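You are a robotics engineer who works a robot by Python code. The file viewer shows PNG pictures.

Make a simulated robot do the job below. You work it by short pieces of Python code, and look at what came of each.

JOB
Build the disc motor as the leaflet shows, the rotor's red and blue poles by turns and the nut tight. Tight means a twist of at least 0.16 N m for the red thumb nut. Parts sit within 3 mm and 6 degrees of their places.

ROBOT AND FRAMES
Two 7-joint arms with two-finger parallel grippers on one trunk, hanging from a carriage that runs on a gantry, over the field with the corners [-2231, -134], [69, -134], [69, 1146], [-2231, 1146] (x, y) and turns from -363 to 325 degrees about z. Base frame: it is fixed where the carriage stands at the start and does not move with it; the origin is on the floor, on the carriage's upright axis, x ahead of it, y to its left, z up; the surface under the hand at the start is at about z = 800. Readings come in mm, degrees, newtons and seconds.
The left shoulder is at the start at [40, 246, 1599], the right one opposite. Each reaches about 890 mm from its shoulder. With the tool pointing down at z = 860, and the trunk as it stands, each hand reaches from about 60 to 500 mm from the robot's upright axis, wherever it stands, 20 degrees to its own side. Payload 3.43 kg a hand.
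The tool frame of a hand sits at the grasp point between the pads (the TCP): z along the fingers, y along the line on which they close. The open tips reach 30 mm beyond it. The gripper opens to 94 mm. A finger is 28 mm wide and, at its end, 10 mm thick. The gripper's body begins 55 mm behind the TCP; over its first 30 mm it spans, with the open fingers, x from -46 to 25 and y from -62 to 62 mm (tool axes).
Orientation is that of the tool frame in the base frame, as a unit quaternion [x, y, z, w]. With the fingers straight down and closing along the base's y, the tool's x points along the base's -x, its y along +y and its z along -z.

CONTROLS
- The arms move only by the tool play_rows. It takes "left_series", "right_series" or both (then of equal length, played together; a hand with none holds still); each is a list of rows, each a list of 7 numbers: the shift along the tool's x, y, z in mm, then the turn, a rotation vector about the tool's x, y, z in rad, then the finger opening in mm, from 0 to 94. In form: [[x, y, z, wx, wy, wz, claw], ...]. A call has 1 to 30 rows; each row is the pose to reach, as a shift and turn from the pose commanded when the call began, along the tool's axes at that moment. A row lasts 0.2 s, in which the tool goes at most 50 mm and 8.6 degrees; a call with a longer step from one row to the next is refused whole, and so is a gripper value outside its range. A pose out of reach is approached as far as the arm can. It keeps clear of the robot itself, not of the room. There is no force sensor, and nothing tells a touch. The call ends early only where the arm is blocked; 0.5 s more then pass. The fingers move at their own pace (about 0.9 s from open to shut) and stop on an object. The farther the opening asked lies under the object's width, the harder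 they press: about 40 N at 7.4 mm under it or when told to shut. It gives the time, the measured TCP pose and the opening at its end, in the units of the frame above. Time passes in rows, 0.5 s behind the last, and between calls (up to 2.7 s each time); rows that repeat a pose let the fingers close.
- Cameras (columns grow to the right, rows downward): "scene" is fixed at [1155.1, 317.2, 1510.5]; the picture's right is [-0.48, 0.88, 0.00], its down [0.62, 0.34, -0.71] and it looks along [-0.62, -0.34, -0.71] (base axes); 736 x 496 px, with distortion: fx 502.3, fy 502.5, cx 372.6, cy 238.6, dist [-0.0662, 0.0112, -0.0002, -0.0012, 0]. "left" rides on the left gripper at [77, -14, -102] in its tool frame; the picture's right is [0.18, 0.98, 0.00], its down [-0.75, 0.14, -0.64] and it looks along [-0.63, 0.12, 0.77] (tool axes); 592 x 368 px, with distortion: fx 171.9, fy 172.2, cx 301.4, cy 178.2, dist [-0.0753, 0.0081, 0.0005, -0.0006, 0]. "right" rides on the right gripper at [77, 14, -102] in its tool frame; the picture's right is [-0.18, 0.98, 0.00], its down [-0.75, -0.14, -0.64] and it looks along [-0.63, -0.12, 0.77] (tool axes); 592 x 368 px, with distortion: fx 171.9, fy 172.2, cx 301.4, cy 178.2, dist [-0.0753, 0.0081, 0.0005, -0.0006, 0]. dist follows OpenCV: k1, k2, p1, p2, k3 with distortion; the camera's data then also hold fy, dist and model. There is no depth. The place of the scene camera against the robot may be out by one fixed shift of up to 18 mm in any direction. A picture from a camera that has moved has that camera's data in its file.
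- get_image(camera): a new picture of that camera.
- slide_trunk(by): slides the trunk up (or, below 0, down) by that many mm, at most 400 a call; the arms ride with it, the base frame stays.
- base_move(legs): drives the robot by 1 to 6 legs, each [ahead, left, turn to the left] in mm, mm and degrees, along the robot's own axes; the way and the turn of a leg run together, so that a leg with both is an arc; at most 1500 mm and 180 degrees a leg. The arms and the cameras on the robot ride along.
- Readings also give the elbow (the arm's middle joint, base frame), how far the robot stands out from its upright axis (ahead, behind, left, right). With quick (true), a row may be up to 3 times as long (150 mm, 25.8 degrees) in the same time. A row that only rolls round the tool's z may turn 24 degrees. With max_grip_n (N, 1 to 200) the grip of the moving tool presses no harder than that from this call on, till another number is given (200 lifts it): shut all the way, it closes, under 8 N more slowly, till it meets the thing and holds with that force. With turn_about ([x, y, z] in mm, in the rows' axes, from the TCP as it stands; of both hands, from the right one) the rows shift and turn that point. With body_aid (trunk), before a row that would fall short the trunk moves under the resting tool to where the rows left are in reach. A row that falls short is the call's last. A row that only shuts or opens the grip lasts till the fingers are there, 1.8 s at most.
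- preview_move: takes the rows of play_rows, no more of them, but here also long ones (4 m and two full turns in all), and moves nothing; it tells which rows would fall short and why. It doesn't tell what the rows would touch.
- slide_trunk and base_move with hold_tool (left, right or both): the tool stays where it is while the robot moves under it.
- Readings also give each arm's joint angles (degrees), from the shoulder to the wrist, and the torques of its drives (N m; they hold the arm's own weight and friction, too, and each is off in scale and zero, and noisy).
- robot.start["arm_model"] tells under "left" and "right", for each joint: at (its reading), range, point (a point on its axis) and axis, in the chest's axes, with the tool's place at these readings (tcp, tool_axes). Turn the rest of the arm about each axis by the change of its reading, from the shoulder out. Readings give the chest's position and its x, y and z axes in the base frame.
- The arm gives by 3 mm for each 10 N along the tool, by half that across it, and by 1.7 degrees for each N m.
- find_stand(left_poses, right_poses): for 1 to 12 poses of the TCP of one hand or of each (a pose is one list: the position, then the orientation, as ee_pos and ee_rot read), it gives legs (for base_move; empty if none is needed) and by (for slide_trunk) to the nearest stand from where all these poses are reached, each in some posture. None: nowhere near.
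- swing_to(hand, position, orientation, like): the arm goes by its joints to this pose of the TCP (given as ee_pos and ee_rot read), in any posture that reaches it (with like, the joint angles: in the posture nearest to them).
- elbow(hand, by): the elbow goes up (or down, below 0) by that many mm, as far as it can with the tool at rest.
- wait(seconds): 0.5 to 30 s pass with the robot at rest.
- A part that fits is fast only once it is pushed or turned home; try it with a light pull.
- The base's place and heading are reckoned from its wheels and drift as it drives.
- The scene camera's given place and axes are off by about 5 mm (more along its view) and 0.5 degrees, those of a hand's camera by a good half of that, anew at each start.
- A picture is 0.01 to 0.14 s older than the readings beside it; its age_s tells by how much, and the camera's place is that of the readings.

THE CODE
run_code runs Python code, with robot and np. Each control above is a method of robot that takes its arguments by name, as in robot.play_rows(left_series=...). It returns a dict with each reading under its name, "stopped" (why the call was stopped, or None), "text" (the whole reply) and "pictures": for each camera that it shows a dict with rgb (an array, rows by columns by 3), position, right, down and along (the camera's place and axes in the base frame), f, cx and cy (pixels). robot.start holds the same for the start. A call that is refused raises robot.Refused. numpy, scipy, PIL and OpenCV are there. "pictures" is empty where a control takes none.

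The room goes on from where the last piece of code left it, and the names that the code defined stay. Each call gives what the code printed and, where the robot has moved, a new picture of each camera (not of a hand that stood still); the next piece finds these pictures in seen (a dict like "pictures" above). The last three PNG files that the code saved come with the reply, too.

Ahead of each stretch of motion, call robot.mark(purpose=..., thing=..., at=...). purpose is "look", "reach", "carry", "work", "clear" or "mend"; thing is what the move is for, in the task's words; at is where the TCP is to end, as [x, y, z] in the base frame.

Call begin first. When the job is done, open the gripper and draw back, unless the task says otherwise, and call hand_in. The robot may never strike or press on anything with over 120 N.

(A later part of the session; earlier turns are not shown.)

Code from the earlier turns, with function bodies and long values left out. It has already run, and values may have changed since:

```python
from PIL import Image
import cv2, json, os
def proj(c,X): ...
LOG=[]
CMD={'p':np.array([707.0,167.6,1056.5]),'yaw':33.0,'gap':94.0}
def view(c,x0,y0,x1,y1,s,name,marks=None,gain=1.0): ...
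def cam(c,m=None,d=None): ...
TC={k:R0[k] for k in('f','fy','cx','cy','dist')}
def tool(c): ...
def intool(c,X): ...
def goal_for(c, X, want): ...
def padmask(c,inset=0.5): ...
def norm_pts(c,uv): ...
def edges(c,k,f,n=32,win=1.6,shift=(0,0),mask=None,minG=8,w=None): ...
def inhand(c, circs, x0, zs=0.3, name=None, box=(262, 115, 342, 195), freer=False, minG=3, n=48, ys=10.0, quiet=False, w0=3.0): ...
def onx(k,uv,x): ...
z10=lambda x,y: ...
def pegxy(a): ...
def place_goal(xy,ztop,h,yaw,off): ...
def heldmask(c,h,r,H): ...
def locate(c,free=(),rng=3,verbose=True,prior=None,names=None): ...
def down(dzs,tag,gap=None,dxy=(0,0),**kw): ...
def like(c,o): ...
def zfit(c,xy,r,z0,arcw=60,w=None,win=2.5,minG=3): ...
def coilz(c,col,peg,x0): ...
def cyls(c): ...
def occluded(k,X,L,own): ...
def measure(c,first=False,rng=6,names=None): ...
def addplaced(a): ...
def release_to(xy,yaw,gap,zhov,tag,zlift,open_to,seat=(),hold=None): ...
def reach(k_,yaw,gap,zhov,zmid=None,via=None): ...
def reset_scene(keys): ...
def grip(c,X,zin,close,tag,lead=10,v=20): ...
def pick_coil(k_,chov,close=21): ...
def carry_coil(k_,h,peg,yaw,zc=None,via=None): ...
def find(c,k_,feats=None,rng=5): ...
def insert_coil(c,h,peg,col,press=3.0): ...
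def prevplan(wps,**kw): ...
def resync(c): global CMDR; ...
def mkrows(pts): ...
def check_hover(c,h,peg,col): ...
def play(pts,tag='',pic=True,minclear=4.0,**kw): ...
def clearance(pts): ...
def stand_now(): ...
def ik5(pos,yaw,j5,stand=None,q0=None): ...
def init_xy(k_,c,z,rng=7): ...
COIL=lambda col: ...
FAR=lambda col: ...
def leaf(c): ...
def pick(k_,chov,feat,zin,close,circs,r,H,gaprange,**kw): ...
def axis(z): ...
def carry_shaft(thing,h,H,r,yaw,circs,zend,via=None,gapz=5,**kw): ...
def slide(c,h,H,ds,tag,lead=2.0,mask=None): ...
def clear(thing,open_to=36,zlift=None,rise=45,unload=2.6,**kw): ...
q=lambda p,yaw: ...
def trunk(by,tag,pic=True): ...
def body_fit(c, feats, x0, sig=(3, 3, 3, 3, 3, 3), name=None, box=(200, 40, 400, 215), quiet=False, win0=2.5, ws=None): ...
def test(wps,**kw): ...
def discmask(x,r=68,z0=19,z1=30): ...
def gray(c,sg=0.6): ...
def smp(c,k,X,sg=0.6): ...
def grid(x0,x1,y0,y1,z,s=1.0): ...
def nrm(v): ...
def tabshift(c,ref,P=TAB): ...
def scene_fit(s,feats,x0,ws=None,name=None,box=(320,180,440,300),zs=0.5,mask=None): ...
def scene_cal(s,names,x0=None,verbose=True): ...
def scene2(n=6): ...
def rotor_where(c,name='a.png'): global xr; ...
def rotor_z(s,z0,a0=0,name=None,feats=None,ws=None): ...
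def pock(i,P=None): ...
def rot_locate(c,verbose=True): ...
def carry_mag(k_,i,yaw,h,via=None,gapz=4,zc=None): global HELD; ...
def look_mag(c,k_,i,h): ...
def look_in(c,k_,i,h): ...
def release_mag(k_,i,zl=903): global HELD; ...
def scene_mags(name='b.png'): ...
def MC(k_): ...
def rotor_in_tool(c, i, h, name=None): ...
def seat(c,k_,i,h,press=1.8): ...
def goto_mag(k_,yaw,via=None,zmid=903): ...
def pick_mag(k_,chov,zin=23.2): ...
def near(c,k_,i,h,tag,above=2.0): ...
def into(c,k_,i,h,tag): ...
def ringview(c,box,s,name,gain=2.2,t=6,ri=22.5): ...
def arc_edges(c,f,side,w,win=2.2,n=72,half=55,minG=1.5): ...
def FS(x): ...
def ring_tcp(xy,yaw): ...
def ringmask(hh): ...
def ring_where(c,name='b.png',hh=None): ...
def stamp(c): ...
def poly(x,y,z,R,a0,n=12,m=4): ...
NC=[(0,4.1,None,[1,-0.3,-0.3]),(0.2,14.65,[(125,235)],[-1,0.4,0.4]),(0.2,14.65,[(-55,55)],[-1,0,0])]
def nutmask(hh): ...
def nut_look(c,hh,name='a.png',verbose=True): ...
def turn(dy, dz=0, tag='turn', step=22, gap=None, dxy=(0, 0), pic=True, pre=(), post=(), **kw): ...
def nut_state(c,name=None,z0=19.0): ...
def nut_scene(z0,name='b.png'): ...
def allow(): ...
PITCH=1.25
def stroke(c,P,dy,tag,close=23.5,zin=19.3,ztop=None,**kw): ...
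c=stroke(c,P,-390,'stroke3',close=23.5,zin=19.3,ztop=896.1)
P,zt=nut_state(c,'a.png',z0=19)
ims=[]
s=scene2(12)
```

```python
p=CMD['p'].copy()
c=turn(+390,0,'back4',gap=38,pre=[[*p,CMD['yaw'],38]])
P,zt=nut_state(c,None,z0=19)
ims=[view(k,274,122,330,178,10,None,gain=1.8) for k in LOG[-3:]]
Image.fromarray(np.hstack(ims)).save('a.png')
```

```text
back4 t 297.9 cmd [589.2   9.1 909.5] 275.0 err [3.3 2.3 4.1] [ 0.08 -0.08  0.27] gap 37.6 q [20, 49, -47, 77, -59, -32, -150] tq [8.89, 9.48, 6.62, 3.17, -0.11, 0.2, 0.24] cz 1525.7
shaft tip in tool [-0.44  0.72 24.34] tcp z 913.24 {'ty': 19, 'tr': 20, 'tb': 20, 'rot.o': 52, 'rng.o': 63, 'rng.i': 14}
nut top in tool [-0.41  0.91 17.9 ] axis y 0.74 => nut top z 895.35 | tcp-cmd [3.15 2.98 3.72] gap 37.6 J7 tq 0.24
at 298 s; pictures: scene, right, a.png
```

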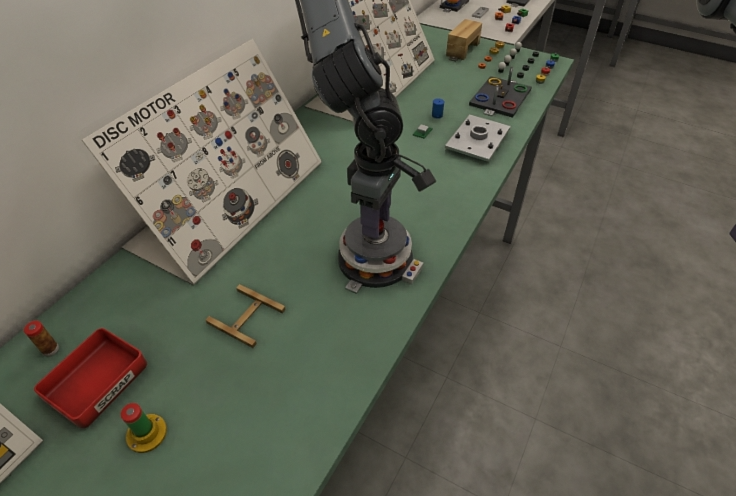

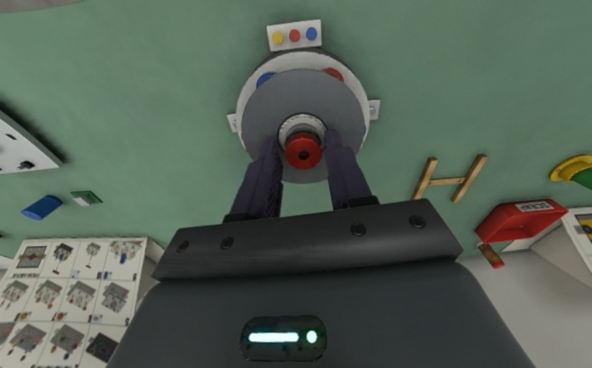

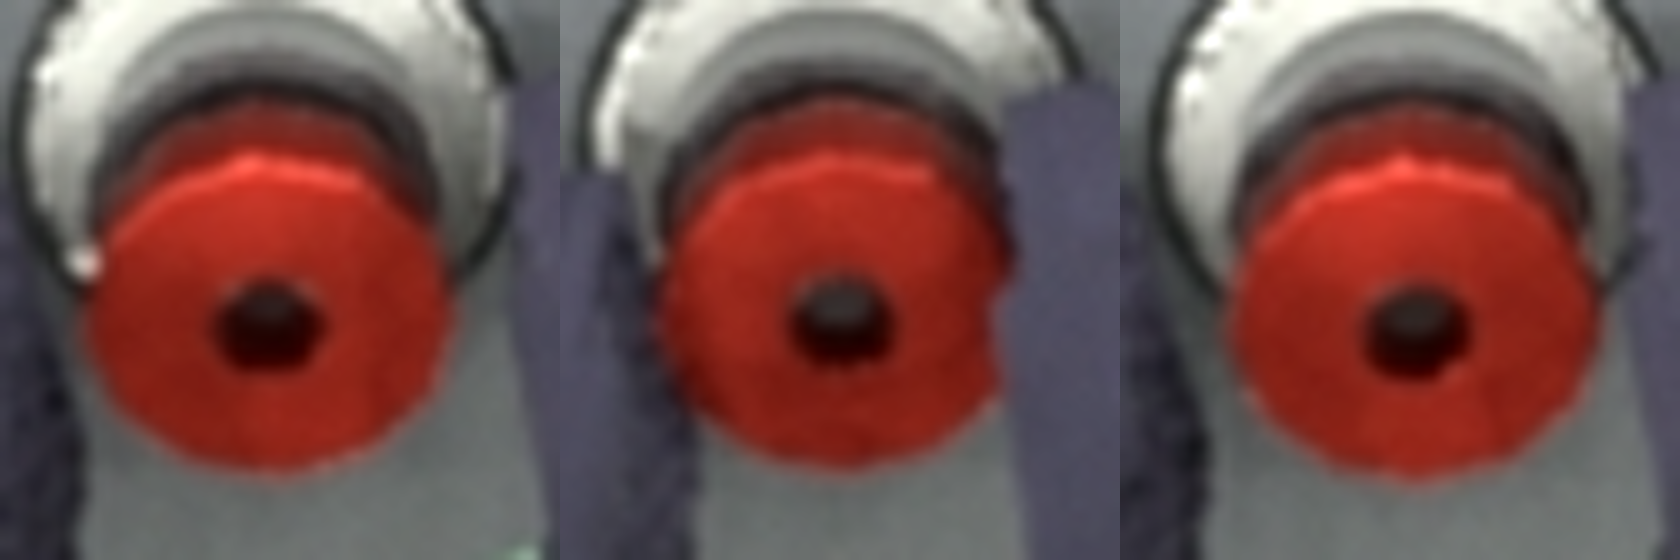

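```python
c=stroke(c,P,-190,'stroke4a',close=23.5,zin=19.3,ztop=894.6)
P,zt=nut_state(c,None,z0=19)
if c['tq'][6]<0.42:
    c=turn(-200,PITCH*-200/360,'stroke4b',step=22.5)
    P,zt=nut_state(c,None,z0=19)
    nut_scene(893.0)
ims=[view(k,274,122,330,178,10,None,gain=1.8) for k in LOG[-3:]]
Image.fromarray(np.hstack(ims)).save('a.png')
```

```text
centre [ 0.81 -0.26  0.52]
stroke4a t 301.0 cmd [590.1   8.8 909.4] 85.0 err [1.9 2.2 3.6] [ 0.    0.   -0.11] gap 28.5 q [1, 22, 8, 75, -64, -66, 2] tq [7.16, 6.63, 3.21, 5.89, -0.03, -0.07, 0.22] cz 1526.8
shaft tip in tool [-1.45 -0.09 24.79] tcp z 913.69 {'rot.o': 55, 'rng.o': 60, 'rng.i': 14}
nut top in tool [-1.45 -0.23 20.84] axis y -0.09 => nut top z 892.84 | tcp-cmd [2.91 1.52 4.3 ] gap 28.5 J7 tq 0.22
stroke4b t 303.6 cmd [590.1   8.8 908.7] -115.0 err [4.1 3.1 4.4] [ 0.25  0.03 -0.16] gap 27.4 q [0, -4, 22, 83, 20, -81, 106] tq [6.72, 1.32, -0.26, 7.8, -0.12, 0.08, 0.16] cz 1526.5
shaft tip in tool [-0.52 -0.52 24.14] tcp z 913.05 {'ty': 18, 'tr': 20, 'tb': 20, 'rot.o': 55, 'rng.o': 63, 'rng.i': 14}
nut top in tool [-0.46 -0.28 19.23] axis y -0.55 => nut top z 893.81 | tcp-cmd [3.82 3.05 4.35] gap 27.4 J7 tq 0.16
scene nut top z (hole, rim) [893.4, 892.34]
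at 304 s; pictures: scene, right, b.png, a.png
```

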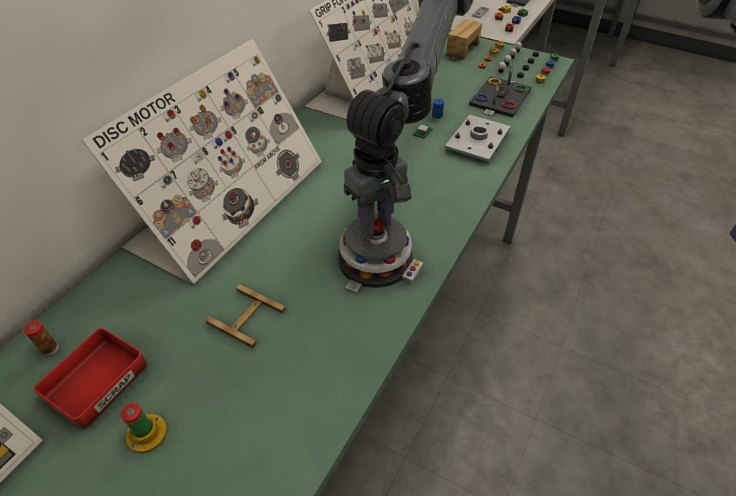

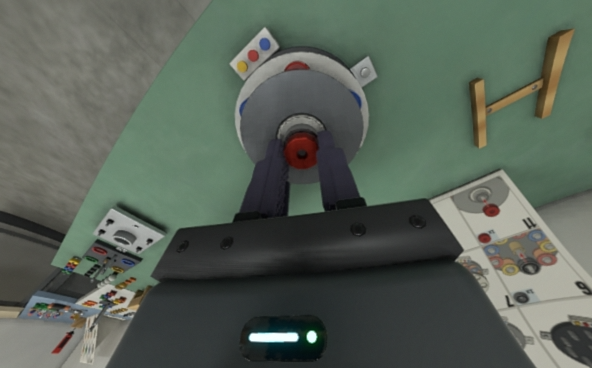

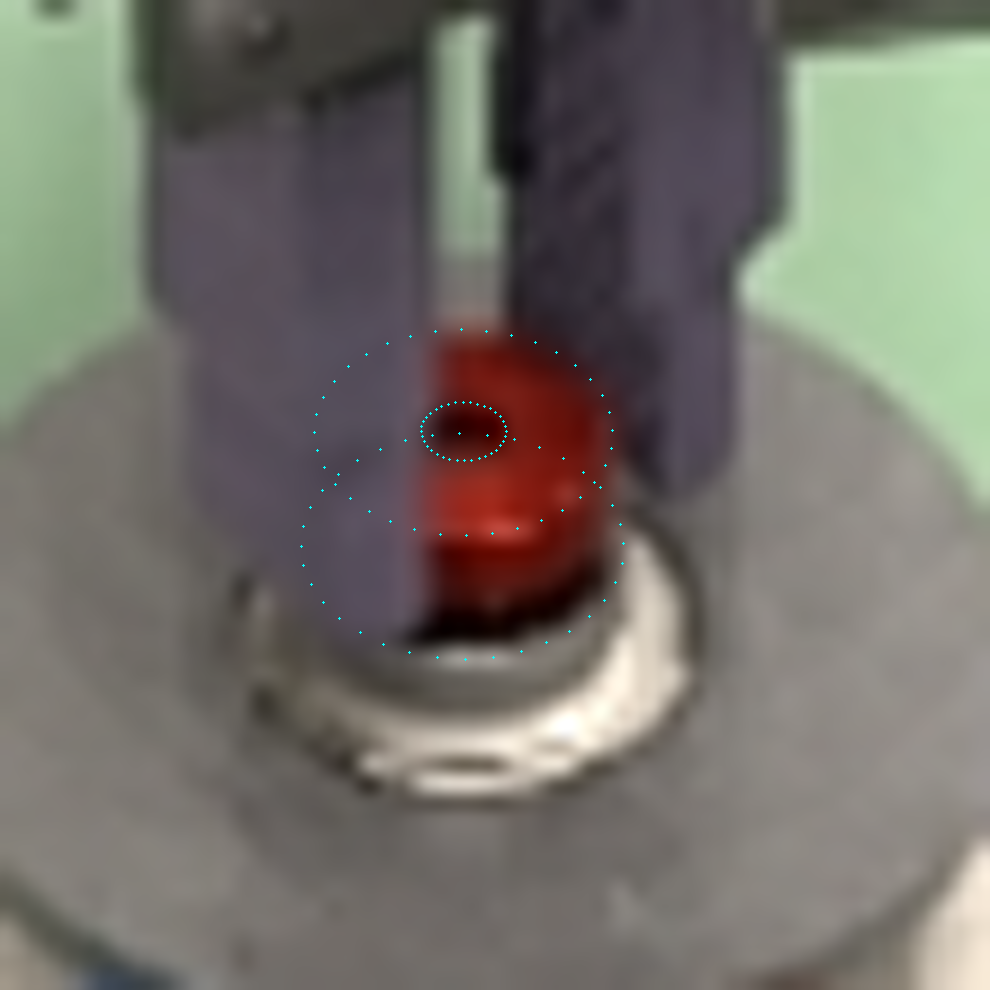

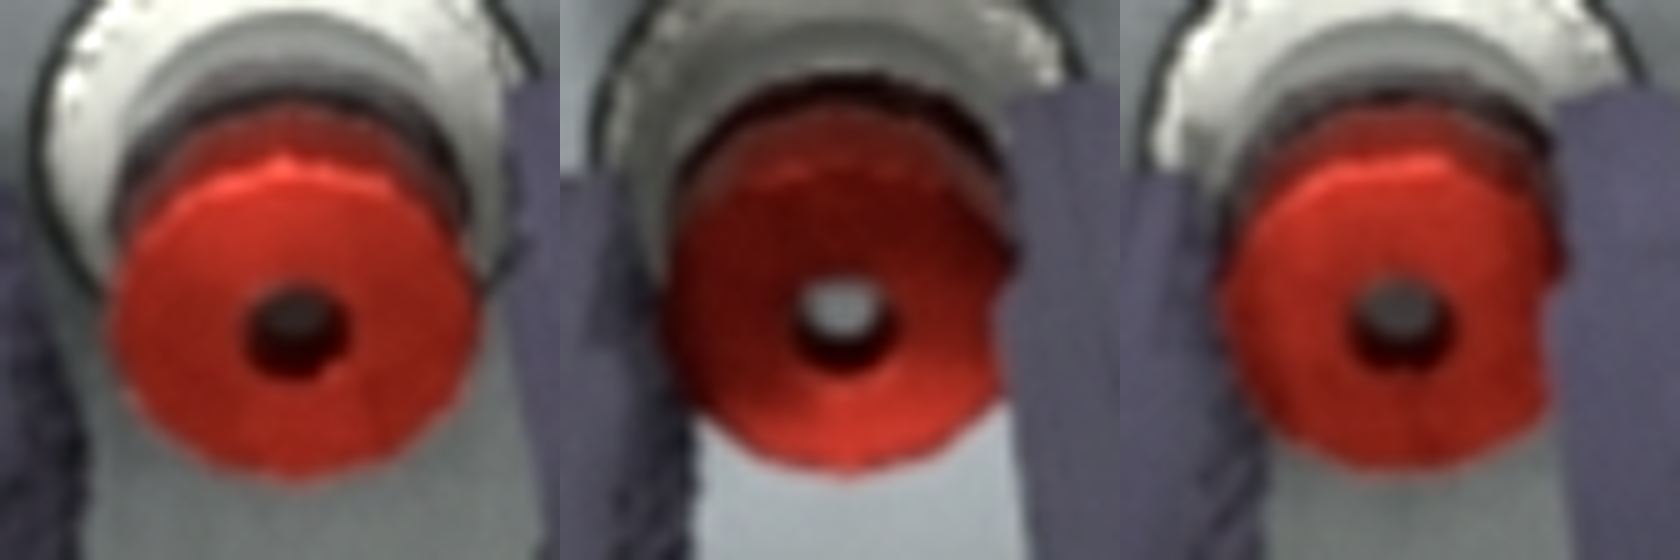

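```python
from scipy.ndimage import map_coordinates
def nut_angle(c,lo=135,hi=235,verbose=True):
    a=inhand(c,NC,[-0.5,-0.3,19.3],0.02,None,w0=2.0,ys=1,quiet=True); k=cam(TC)
    th=np.radians(np.arange(lo,hi+.1,1.0)); rr=np.arange(11.5,18.01,0.1)
    X=np.stack([a[0]+np.outer(np.cos(th),rr),a[1]+np.outer(np.sin(th),rr),np.full((len(th),len(rr)),a[2]+0.2)],-1)
    uv=proj(k,X.reshape(-1,3)); im=c['img']
    ch=[map_coordinates(im[...,j],[uv[:,1],uv[:,0]],order=3).reshape(len(th),len(rr)) for j in range(3)]
    f=ch[1]  # green is low on the nut, higher on what is behind
    lo_=f[:,:8].mean(1,keepdims=True); hi_=f[:,-8:].mean(1,keepdims=True)
    g=np.clip((hi_-f)/(hi_-lo_),-0.2,1.2); r=rr[0]+g.sum(1)*0.1
    ok=(hi_-lo_)[:,0]>0.6*np.median((hi_-lo_))
    A=np.c_[np.ones(len(th)),np.cos(th),np.sin(th),np.cos(12*th),np.sin(12*th)]
    w=np.linalg.lstsq(A[ok],r[ok],rcond=None)[0]; ph=np.degrees(np.arctan2(w[4],w[3]))/12%30
    if verbose: print(c['tag'],'yaw',c['cyaw'],'gap',c['gap'],'tq',c['tq'][6],'corner at tool angle %.1f amp %.2f rms %.2f n %d'%(ph,np.hypot(w[3],w[4]),np.std(A[ok]@w-r[ok]),ok.sum()))
    return ph,np.degrees(th),r
import matplotlib
matplotlib.use('Agg')
import matplotlib.pyplot as plt
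plt.figure(figsize=(10,9))
for i,k in enumerate(LOG[-10:]):
    try:
        ph,t,r=nut_angle(k); plt.plot(t,r+i*0.8,label='%s %.1f'%(k['tag'],ph))
    except Exception as e: print(e)
plt.legend(); plt.grid(); plt.savefig('a.png')
```

```text
Traceback (most recent call last):
  File "code179", line 16, in <module>
    import matplotlib
ModuleNotFoundError: No module named 'matplotlib'
at 304 s; pictures: none, as the robot has not moved
```

```python
can=np.full((1000,1000,3),255,np.uint8)
for i,k in enumerate(LOG[-10:]):
    try:
        ph,t,r=nut_angle(k)
        pts=np.c_[(t-135)*9+50,60+i*95-(r-np.median(r))*80].astype(np.int32)
        cv2.polylines(can,[pts],False,(200,0,0),2); cv2.putText(can,'%s %.1f'%(k['tag'],ph),(5,30+i*95),0,0.6,(0,0,0),1)
    except Exception as e: print(e)
for a in range(135,236,15): cv2.line(can,((a-135)*9+50,0),((a-135)*9+50,1000),(180,180,180),1)
Image.fromarray(can).save('a.png')
```

```text
t1b yaw 28.0 gap 27.2 tq 0.19 corner at tool angle 9.0 amp 0.25 rms 0.10 n 87
t1c yaw -85.0 gap 27.2 tq 0.21 corner at tool angle 7.5 amp 0.20 rms 0.22 n 94
back1 yaw 28.0 gap 38.4 tq 0.24 corner at tool angle 1.2 amp 0.19 rms 0.06 n 101
back1b yaw 275.0 gap 38.4 tq 0.28 corner at tool angle 4.7 amp 0.05 rms 0.13 n 101
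t2 yaw -115.0 gap 27.0 tq 0.3 corner at tool angle 6.6 amp 0.26 rms 0.16 n 96
back yaw 275.0 gap 37.9 tq 0.24 corner at tool angle 6.0 amp 0.14 rms 0.10 n 101
stroke3 yaw -115.0 gap 28.7 tq 0.26 corner at tool angle 7.0 amp 0.09 rms 0.20 n 98
back4 yaw 275.0 gap 37.6 tq 0.24 corner at tool angle 7.3 amp 0.18 rms 0.12 n 101
stroke4a yaw 85.0 gap 28.5 tq 0.22 corner at tool angle 8.4 amp 0.16 rms 0.15 n 97
stroke4b yaw -115.0 gap 27.4 tq 0.16 corner at tool angle 27.4 amp 0.08 rms 0.11 n 94
at 304 s; pictures: a.png
```

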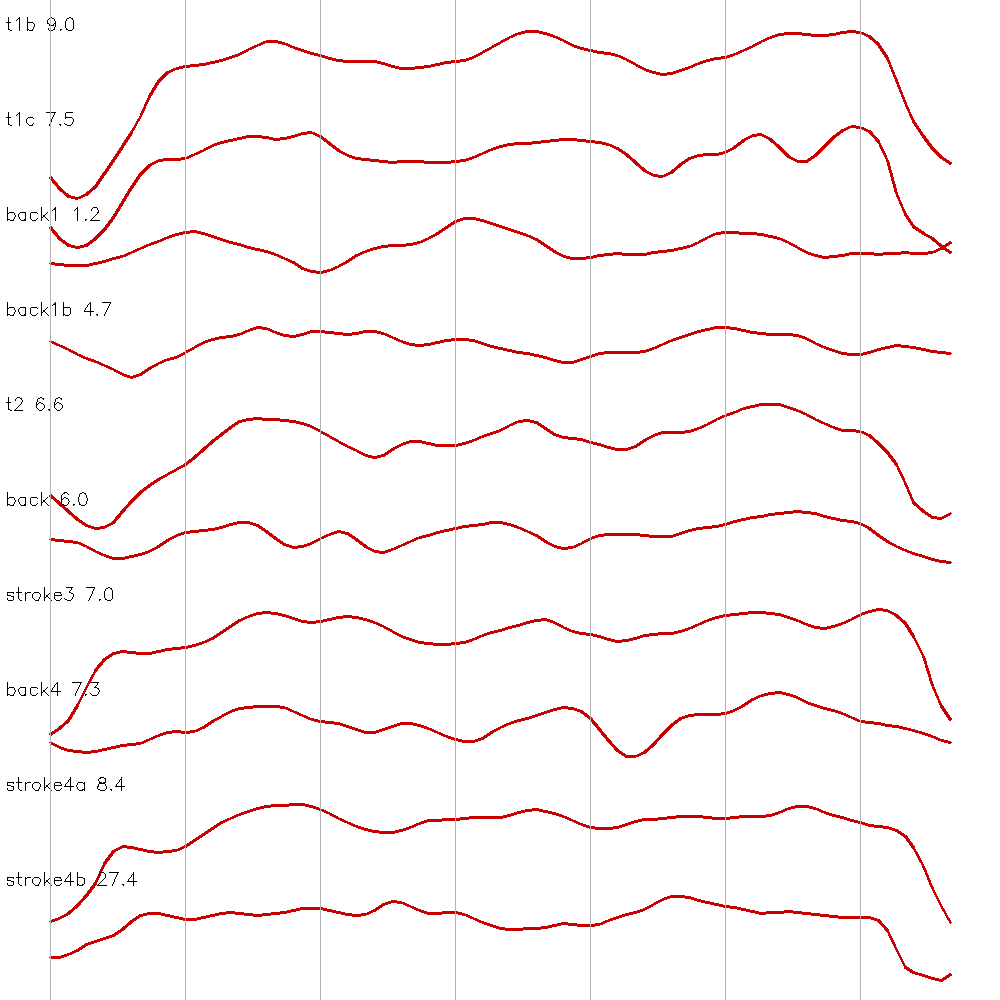

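```python
print(allow())
c=turn(-16,0,'t4c',step=8)
P,zt=nut_state(c,None,z0=19)
nut_angle(c)
ims=[view(k,274,122,330,178,10,None,gain=1.8) for k in LOG[-3:]]
Image.fromarray(np.hstack(ims)).save('a.png')
```

```text
[100.0, -360.0]
t4c t 304.3 cmd [590.1   8.8 908.7] -131.0 err [4.2 3.1 4.4] [0.1  0.05 0.29] gap 27.4 q [1, -5, 22, 82, 28, -81, 113] tq [7.76, 1.04, -0.46, 7.31, -0.01, 0.12, 0.23] cz 1526.5
shaft tip in tool [-0.57 -0.64 24.27] tcp z 913.17 {'ty': 18, 'tr': 20, 'tb': 20, 'rot.o': 54, 'rng.o': 59, 'rng.i': 14}
nut top in tool [-0.53 -0.29 19.44] axis y -0.67 => nut top z 893.73 | tcp-cmd [3.97 2.84 4.48] gap 27.4 J7 tq 0.23
t4c yaw -131.0 gap 27.4 tq 0.23 corner at tool angle 1.0 amp 0.13 rms 0.20 n 91
at 304 s; pictures: scene, right, a.png
```

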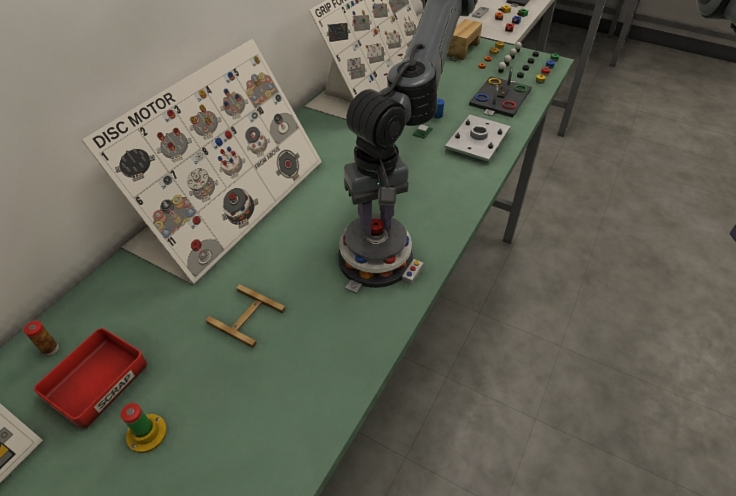

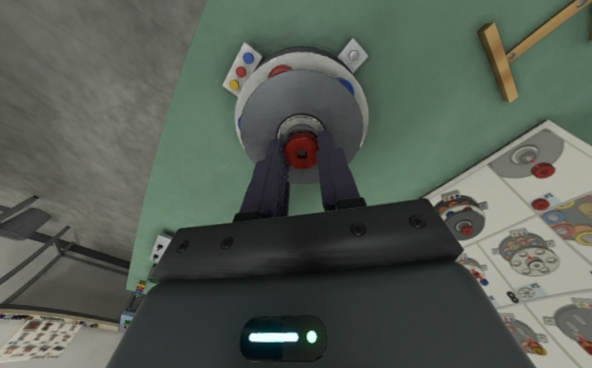

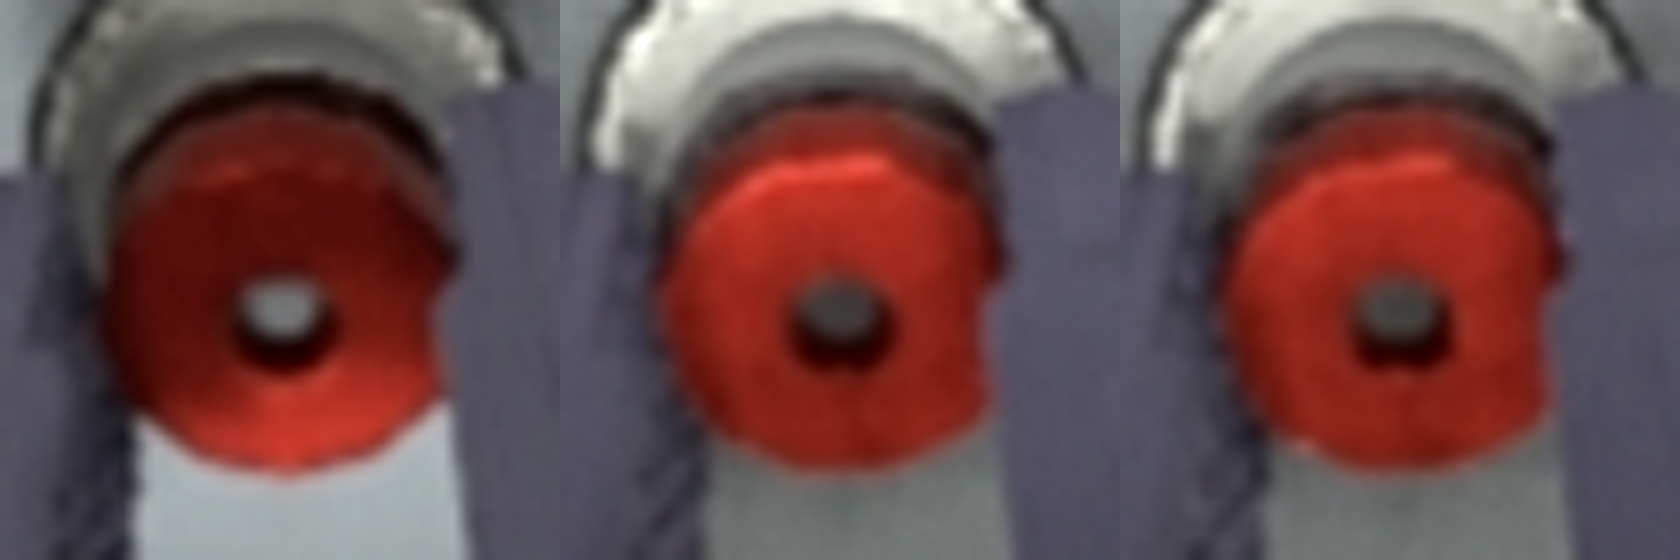

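```python
p=CMD['p'].copy()
c=turn(+390,0,'back5',gap=38,pre=[[*p,CMD['yaw'],38]])
P,zt=nut_state(c,None,z0=19)
nut_angle(c)
ims=[view(k,274,122,330,178,10,None,gain=1.8) for k in LOG[-3:]]
Image.fromarray(np.hstack(ims)).save('a.png')
```

```text
back5 t 309.2 cmd [590.1   8.8 908.7] 259.0 err [3.  0.7 4.7] [-0.18 -0.15 -0.12] gap 38.3 q [17, 48, -43, 77, -60, -34, -136] tq [8.7, 8.56, 6.3, 3.59, -0.03, 0.19, 0.23] cz 1525.8
shaft tip in tool [ 1.39 -0.39 23.83] tcp z 912.73 {'ty': 18, 'tr': 20, 'tb': 20, 'rot.o': 53, 'rng.o': 63, 'rng.i': 15}
nut top in tool [ 1.4  -0.09 18.77] axis y -0.35 => nut top z 893.96 | tcp-cmd [3.14 1.51 4.04] gap 38.3 J7 tq 0.23
back5 yaw 259.0 gap 38.3 tq 0.23 corner at tool angle 23.2 amp 0.11 rms 0.15 n 101
at 309 s; pictures: scene, right, a.png
```

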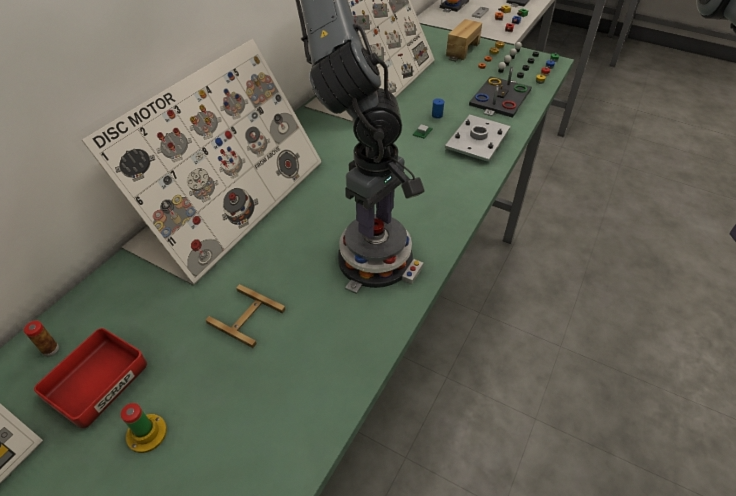

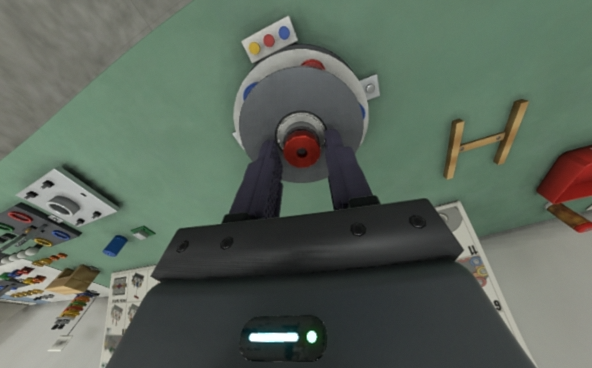

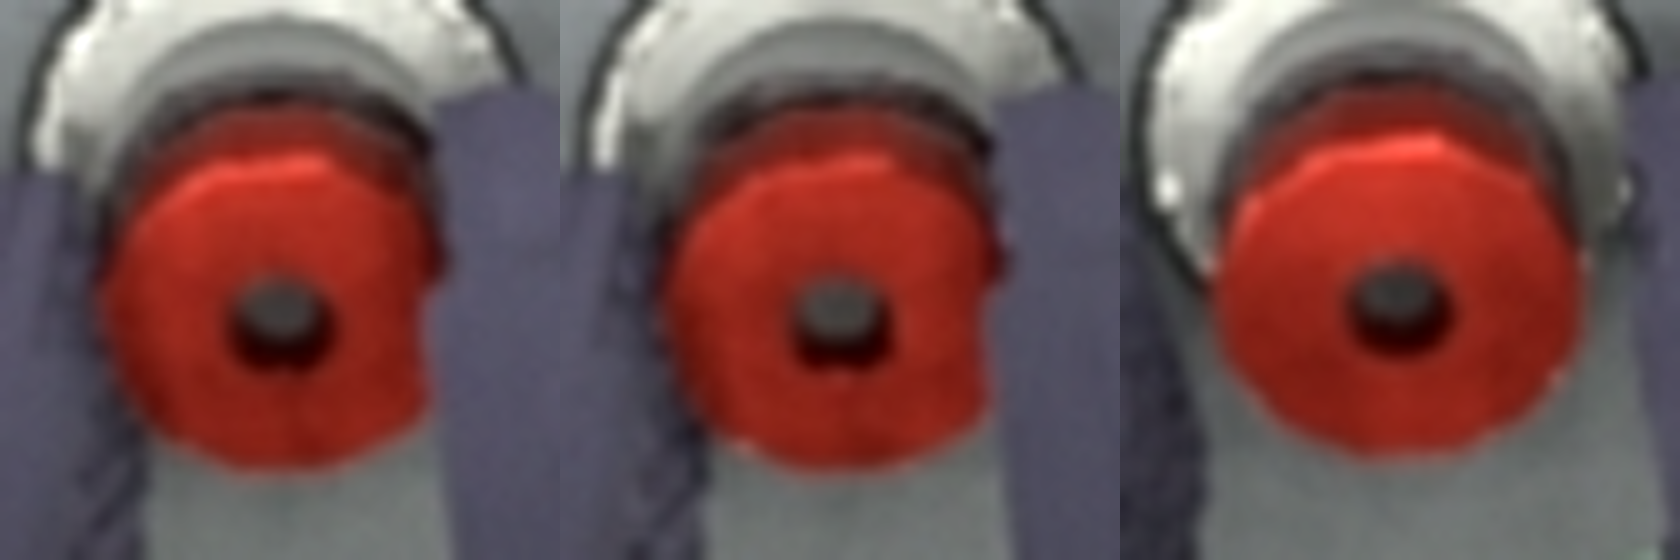

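```python
c=stroke(c,P,-195,'stroke5a',close=23.5,zin=19.3,ztop=893.1)
P,zt=nut_state(c,None,z0=19)
nut_angle(c)
ims=[view(k,274,122,330,178,10,None,gain=1.8) for k in LOG[-3:]]
Image.fromarray(np.hstack(ims)).save('a.png')
```

```text
centre [ 0.13  1.11 -0.26]
stroke5a t 312.5 cmd [590.2   9.9 907.8] 64.0 err [4.  0.6 4. ] [-0.26 -0.02  0.17] gap 29.1 q [0, 18, 13, 76, -61, -70, 15] tq [7.34, 5.98, 2.63, 6.86, 0.4, 0.16, 0.29] cz 1526.1
shaft tip in tool [-1.14  0.19 22.99] tcp z 911.89 {'rot.o': 55, 'rng.o': 63, 'rng.i': 13}
nut top in tool [-1.09 -0.31 19.76] axis y 0.21 => nut top z 892.12 | tcp-cmd [2.76 0.81 4.14] gap 29.1 J7 tq 0.29
stroke5a yaw 64.0 gap 29.1 tq 0.29 corner at tool angle 0.8 amp 0.20 rms 0.13 n 98
at 312 s; pictures: scene, right, a.png
```

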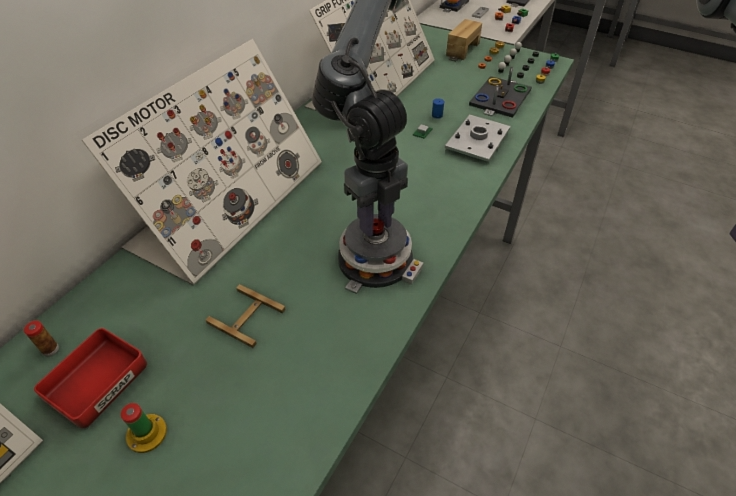

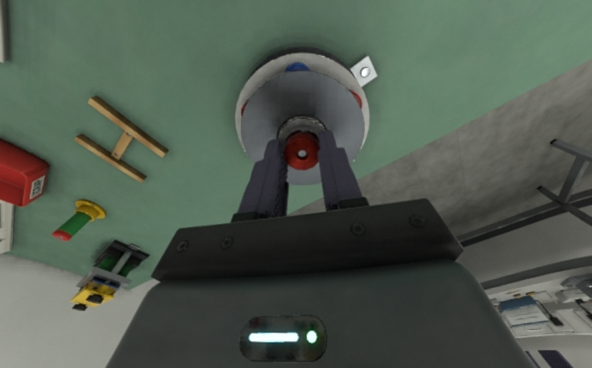

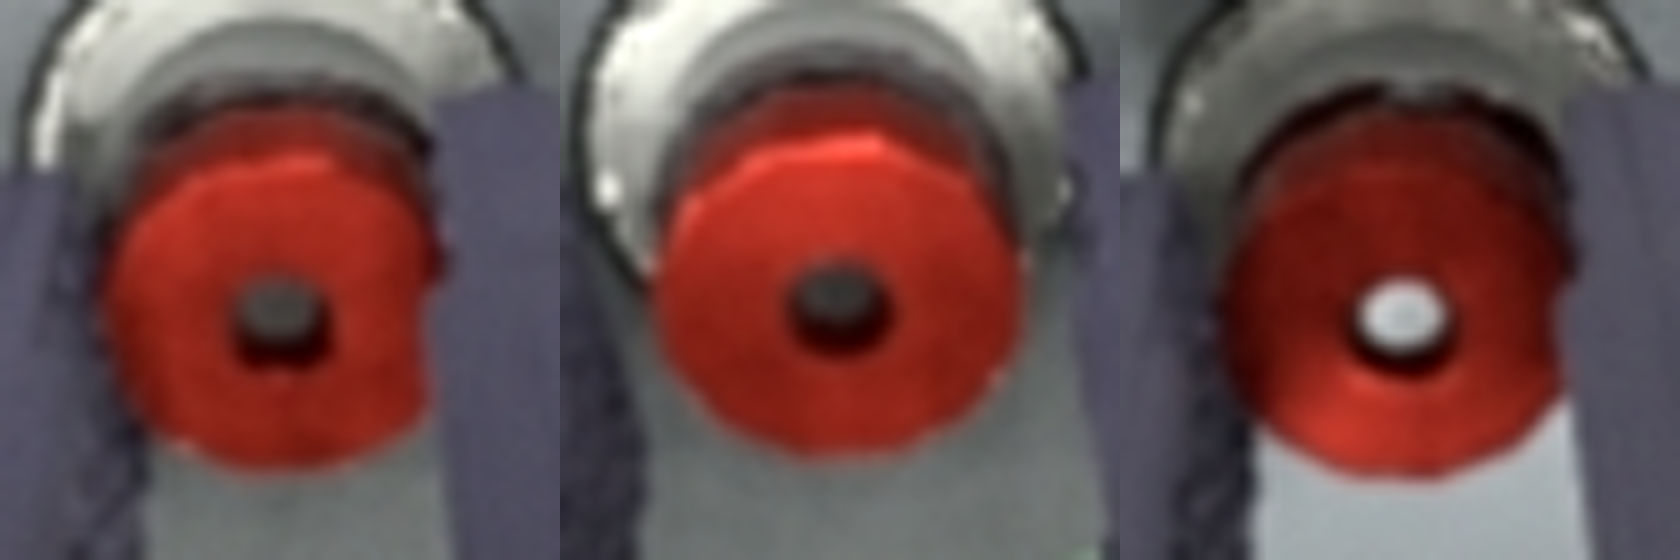

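```python
ph0=29.0
for i in range(3):
    c=turn(-75,PITCH*-75/360,'t5_%d'%i,step=19)
    P,zt=nut_state(c,None,z0=19)
    ph,_,_=nut_angle(c); d=(ph-ph0+15)%30-15
    if c['tq'][6]>0.40 or abs(d)>7: break
ims=[view(k,274,122,330,178,10,None,gain=1.8) for k in LOG[-3:]]
Image.fromarray(np.hstack(ims)).save('a.png')
nut_scene(892)
```

```text
t5_0 t 313.8 cmd [590.2   9.9 907.5] -11.0 err [2.9 3.2 4.3] [ 0.23 -0.02  0.56] gap 28.1 q [-3, 4, 23, 82, -31, -80, 51] tq [6.74, 3.22, 1.28, 6.99, 0.49, 0.0, 0.63] cz 1526.1
shaft tip in tool [-1.49 -0.05 22.71] tcp z 911.61 {'ty': 17, 'tr': 16, 'tb': 13, 'rot.o': 54, 'rng.o': 58, 'rng.i': 13}
nut top in tool [-1.49 -0.12 18.44] axis y -0.03 => nut top z 893.16 | tcp-cmd [1.54 2.12 4.11] gap 28.1 J7 tq 0.63
t5_0 yaw -11.0 gap 28.1 tq 0.63 corner at tool angle 11.7 amp 0.07 rms 0.19 n 95
scene nut top z (hole, rim) [893.13, 892.42]
at 314 s; pictures: scene, right, a.png, b.png
```

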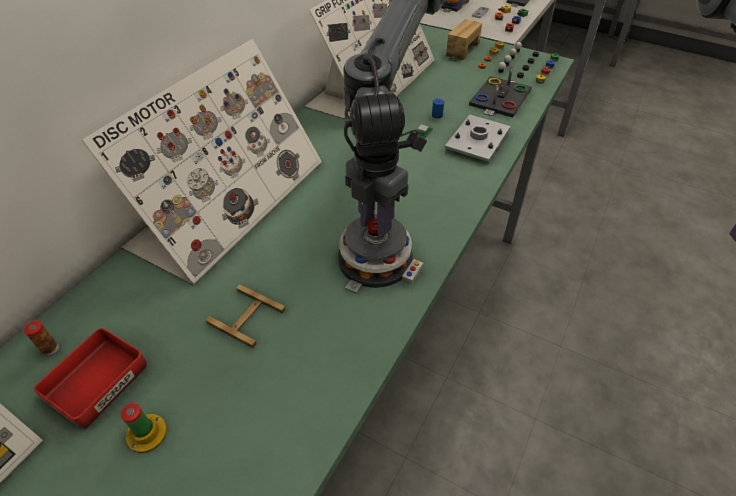

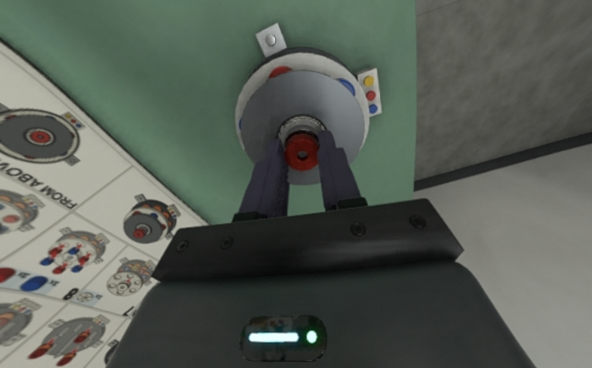

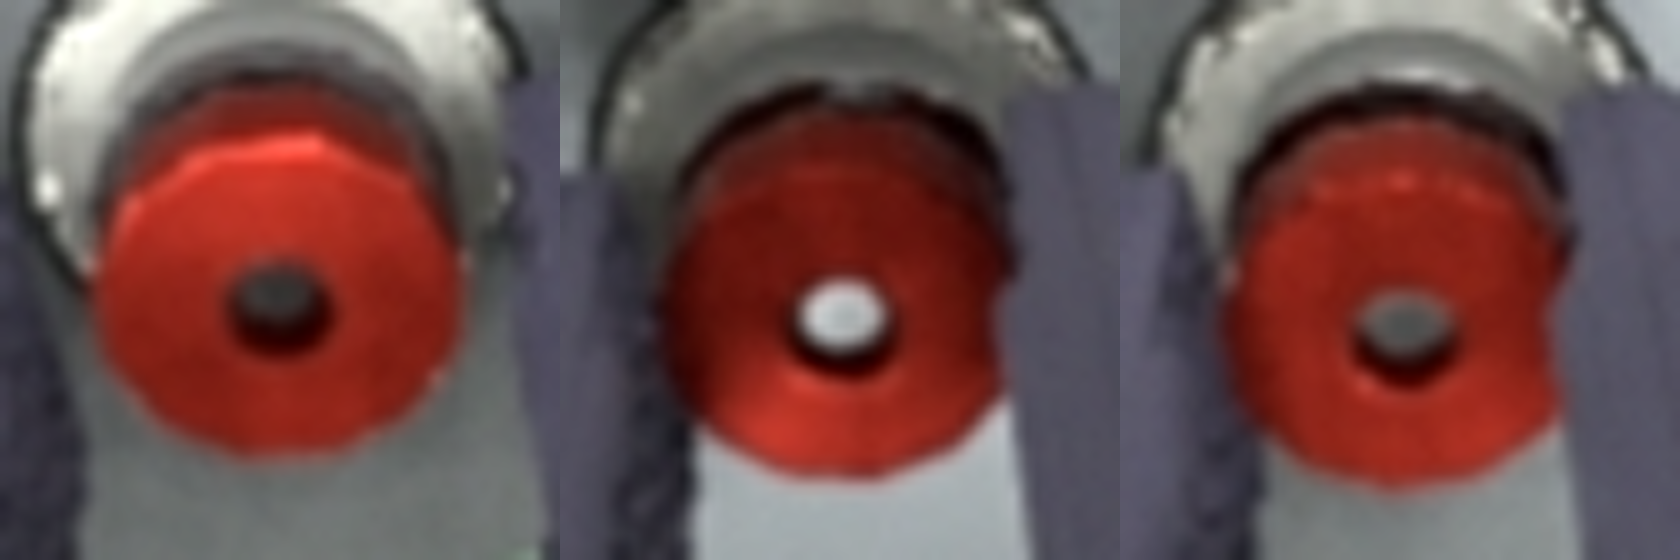

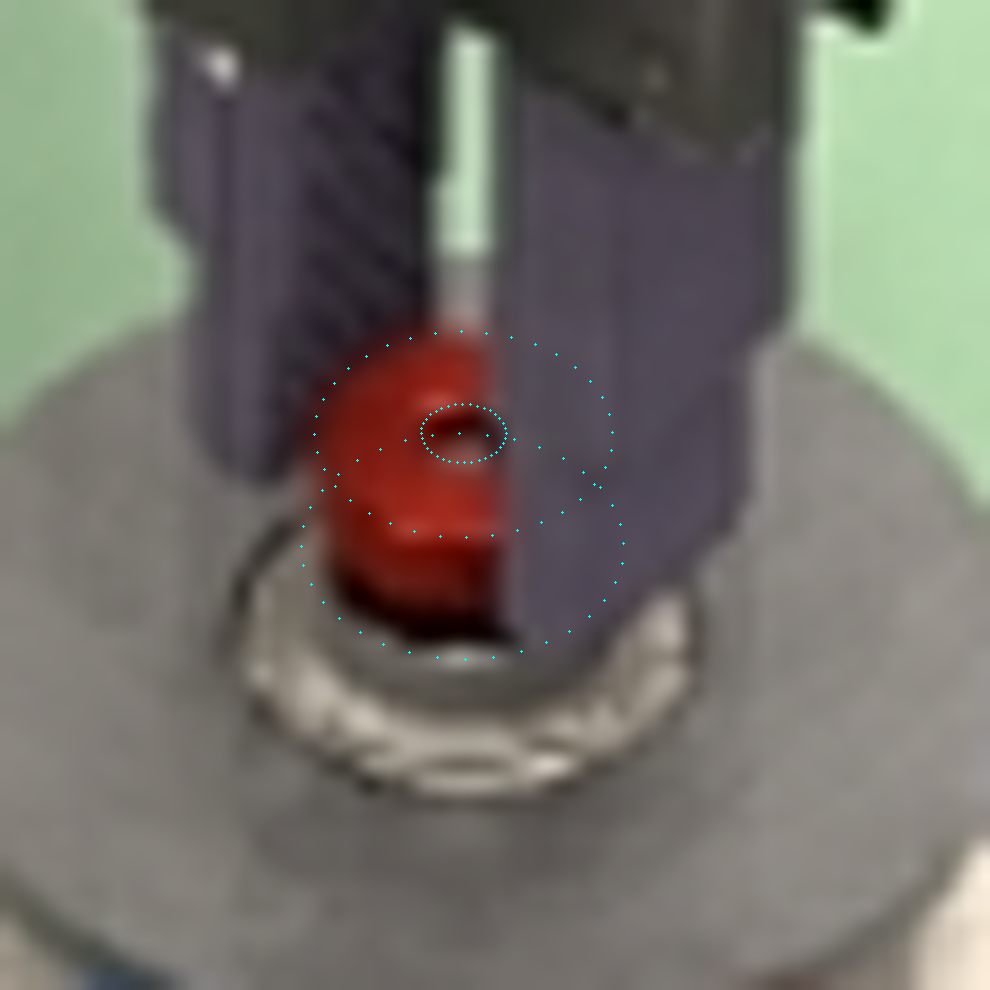

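```python
T=[]
for i in range(4):
    r=robot.wait(seconds=0.5); T.append(r['right_joint torques'][6]); print(r['time'],r['right_joint torques'],r['right_finger_gap'],r['right_joint angles'][6])
print(np.mean(T))
base=[(k['tag'],k['cyaw'],k['tq'][6]) for k in LOG[-18:-1]]
print(base, np.mean([b[2] for b in base]), np.std([b[2] for b in base]))
```

```text
314.3 [6.5, 3.69, 0.59, 7.22, 0.33, 0.13, 0.43] 28.0 50.6
314.8 [6.54, 3.61, 0.92, 7.18, 0.29, 0.15, 0.48] 28.0 50.6
315.3 [6.25, 3.56, 0.69, 7.27, 0.3, 0.14, 0.53] 28.0 50.6
315.9 [6.76, 3.08, 0.95, 7.45, 0.25, 0.14, 0.45] 28.0 50.6
0.4725
[('nut1', 275.0, 0.13), ('nut2', 275.0, 0.14), ('nut3', 275.0, 0.19), ('t1a', 110.0, 0.31), ('t1b', 28.0, 0.19), ('t1c', -85.0, 0.21), ('back1', 28.0, 0.24), ('back1b', 275.0, 0.28), ('t2', -115.0, 0.3), ('back', 275.0, 0.24), ('stroke3', -115.0, 0.26), ('back4', 275.0, 0.24), ('stroke4a', 85.0, 0.22), ('stroke4b', -115.0, 0.16), ('t4c', -131.0, 0.23), ('back5', 259.0, 0.23), ('stroke5a', 64.0, 0.29)] 0.22705882352941179 0.05153693203249297
at 316 s; pictures: scene
```

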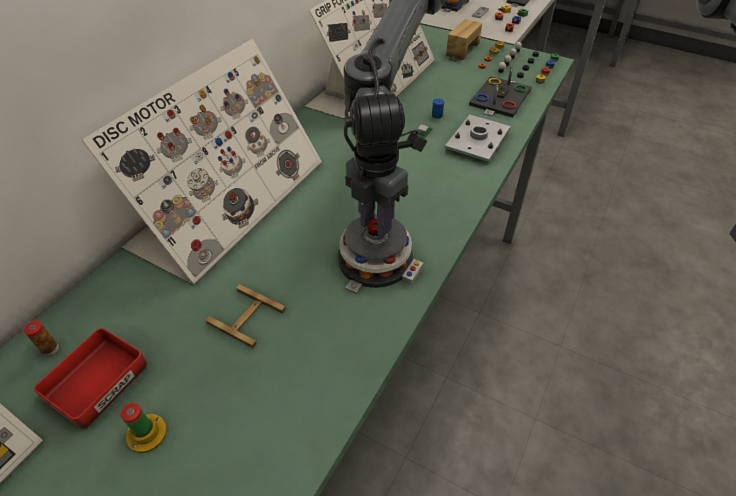

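```python
p=CMD['p'].copy(); y=CMD['yaw']
c=stamp(play([[*p,y,20.0],[*p,y-3,20.0],[*p,y-8,20.0],[*p,y-11,20.0],[*p,y-12,20.0]],'snug',minclear=None))
P,zt=nut_state(c,None,z0=19)
nut_angle(c)
r=robot.wait(seconds=0.5); print(r['right_joint torques'],r['right_finger_gap'])
ims=[view(k,274,122,330,178,10,None,gain=1.8) for k in LOG[-3:]]
Image.fromarray(np.hstack(ims)).save('a.png')
```

```text
snug t 317.6 cmd [590.2   9.9 907.5] -23.0 err [3.1 2.2 3.7] [-0.11  0.02  1.1 ] gap 28.4 q [-2, 3, 23, 83, -25, -81, 56] tq [6.42, 2.07, 0.43, 7.31, 0.34, 0.26, 0.62] cz 1526.1
shaft tip in tool [-5.500e-01  2.000e-02  2.273e+01] tcp z 911.63 {'ty': 20, 'tr': 20, 'tb': 19, 'rot.o': 53, 'rng.o': 64, 'rng.i': 13}
nut top in tool [-0.53 -0.16 18.43] axis y 0.02 => nut top z 893.2 | tcp-cmd [2.52 2.01 4.14] gap 28.4 J7 tq 0.62
snug yaw -23.0 gap 28.4 tq 0.62 corner at tool angle 4.4 amp 0.21 rms 0.21 n 97
[5.77, 3.09, 0.36, 7.85, 0.47, 0.14, 0.73] 28.4
at 318 s; pictures: scene, right, a.png
```

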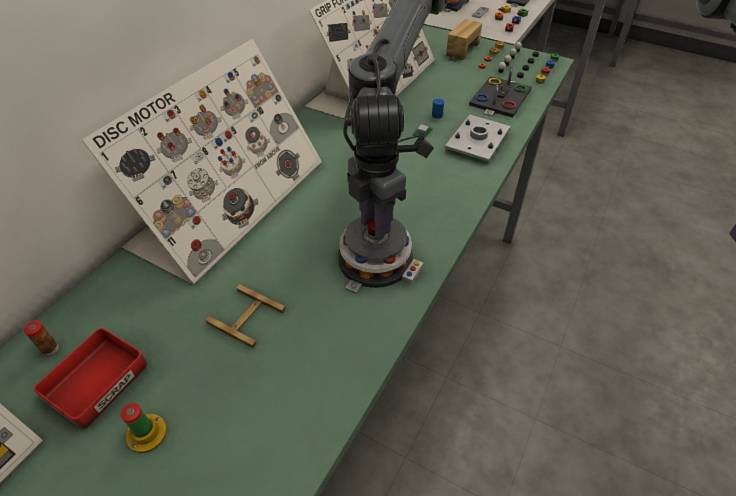

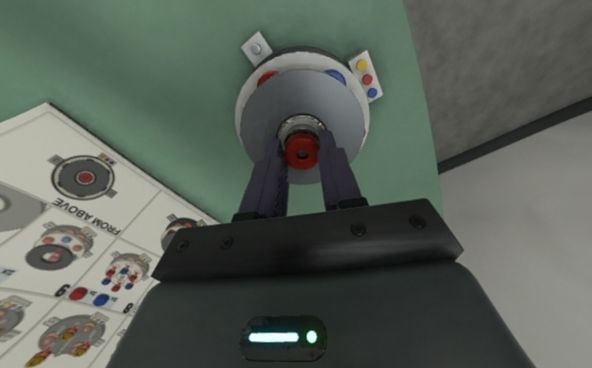

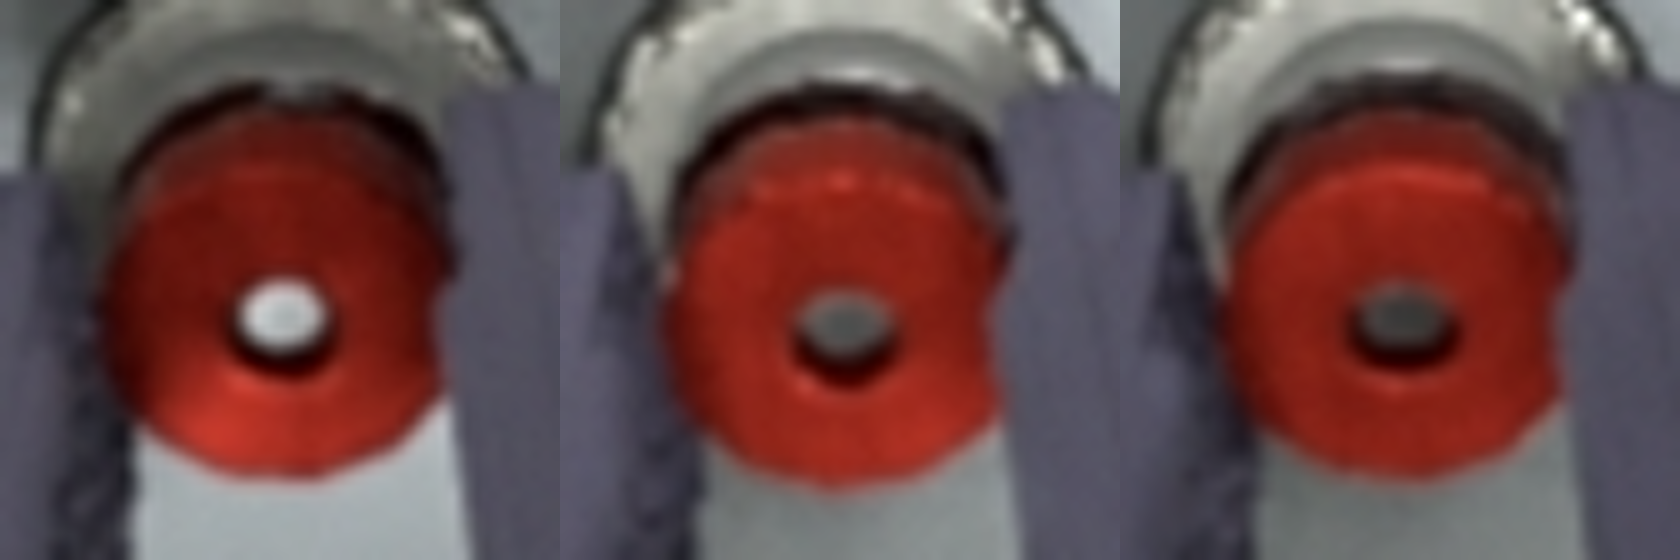

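```python
HELD=None
p=CMD['p'].copy(); y=CMD['yaw']
end=[545.,28.,1020.]
robot.mark(purpose='clear',thing='red thumb nut',at=end)
pts=[[*p,y,42],
     [p[0],p[1],p[2]+4,y,42],[p[0],p[1],p[2]+14,y,46],[p[0]-1,p[1]+0.5,p[2]+32,y,58],
     [p[0]-9,p[1]+4,p[2]+56,y,72],[p[0]-22,p[1]+9,p[2]+80,y,86],[p[0]-35,p[1]+14,p[2]+99,y,94],[p[0]-42,p[1]+17,p[2]+109,y,94],[*end,y,94]]
c=stamp(play(pts,'final',minclear=None))
view(c,230,20,380,170,7,'a.png',None,gain=1.4)
s=scene2(12); view(s,325,200,435,300,10,'b.png',None,gain=1.8)
```

```text
final t 320.8 cmd [ 545.   28. 1020.] -23.0 err [4.8 3.  5.3] [-0.14 -0.09  0.4 ] gap 93.9 q [-7, -9, 28, 109, -27, -100, 54] tq [5.6, -0.48, -1.5, 6.9, 0.06, 0.16, 0.18] cz 1526.1
at 321 s; pictures: scene, right, a.png, b.png
```

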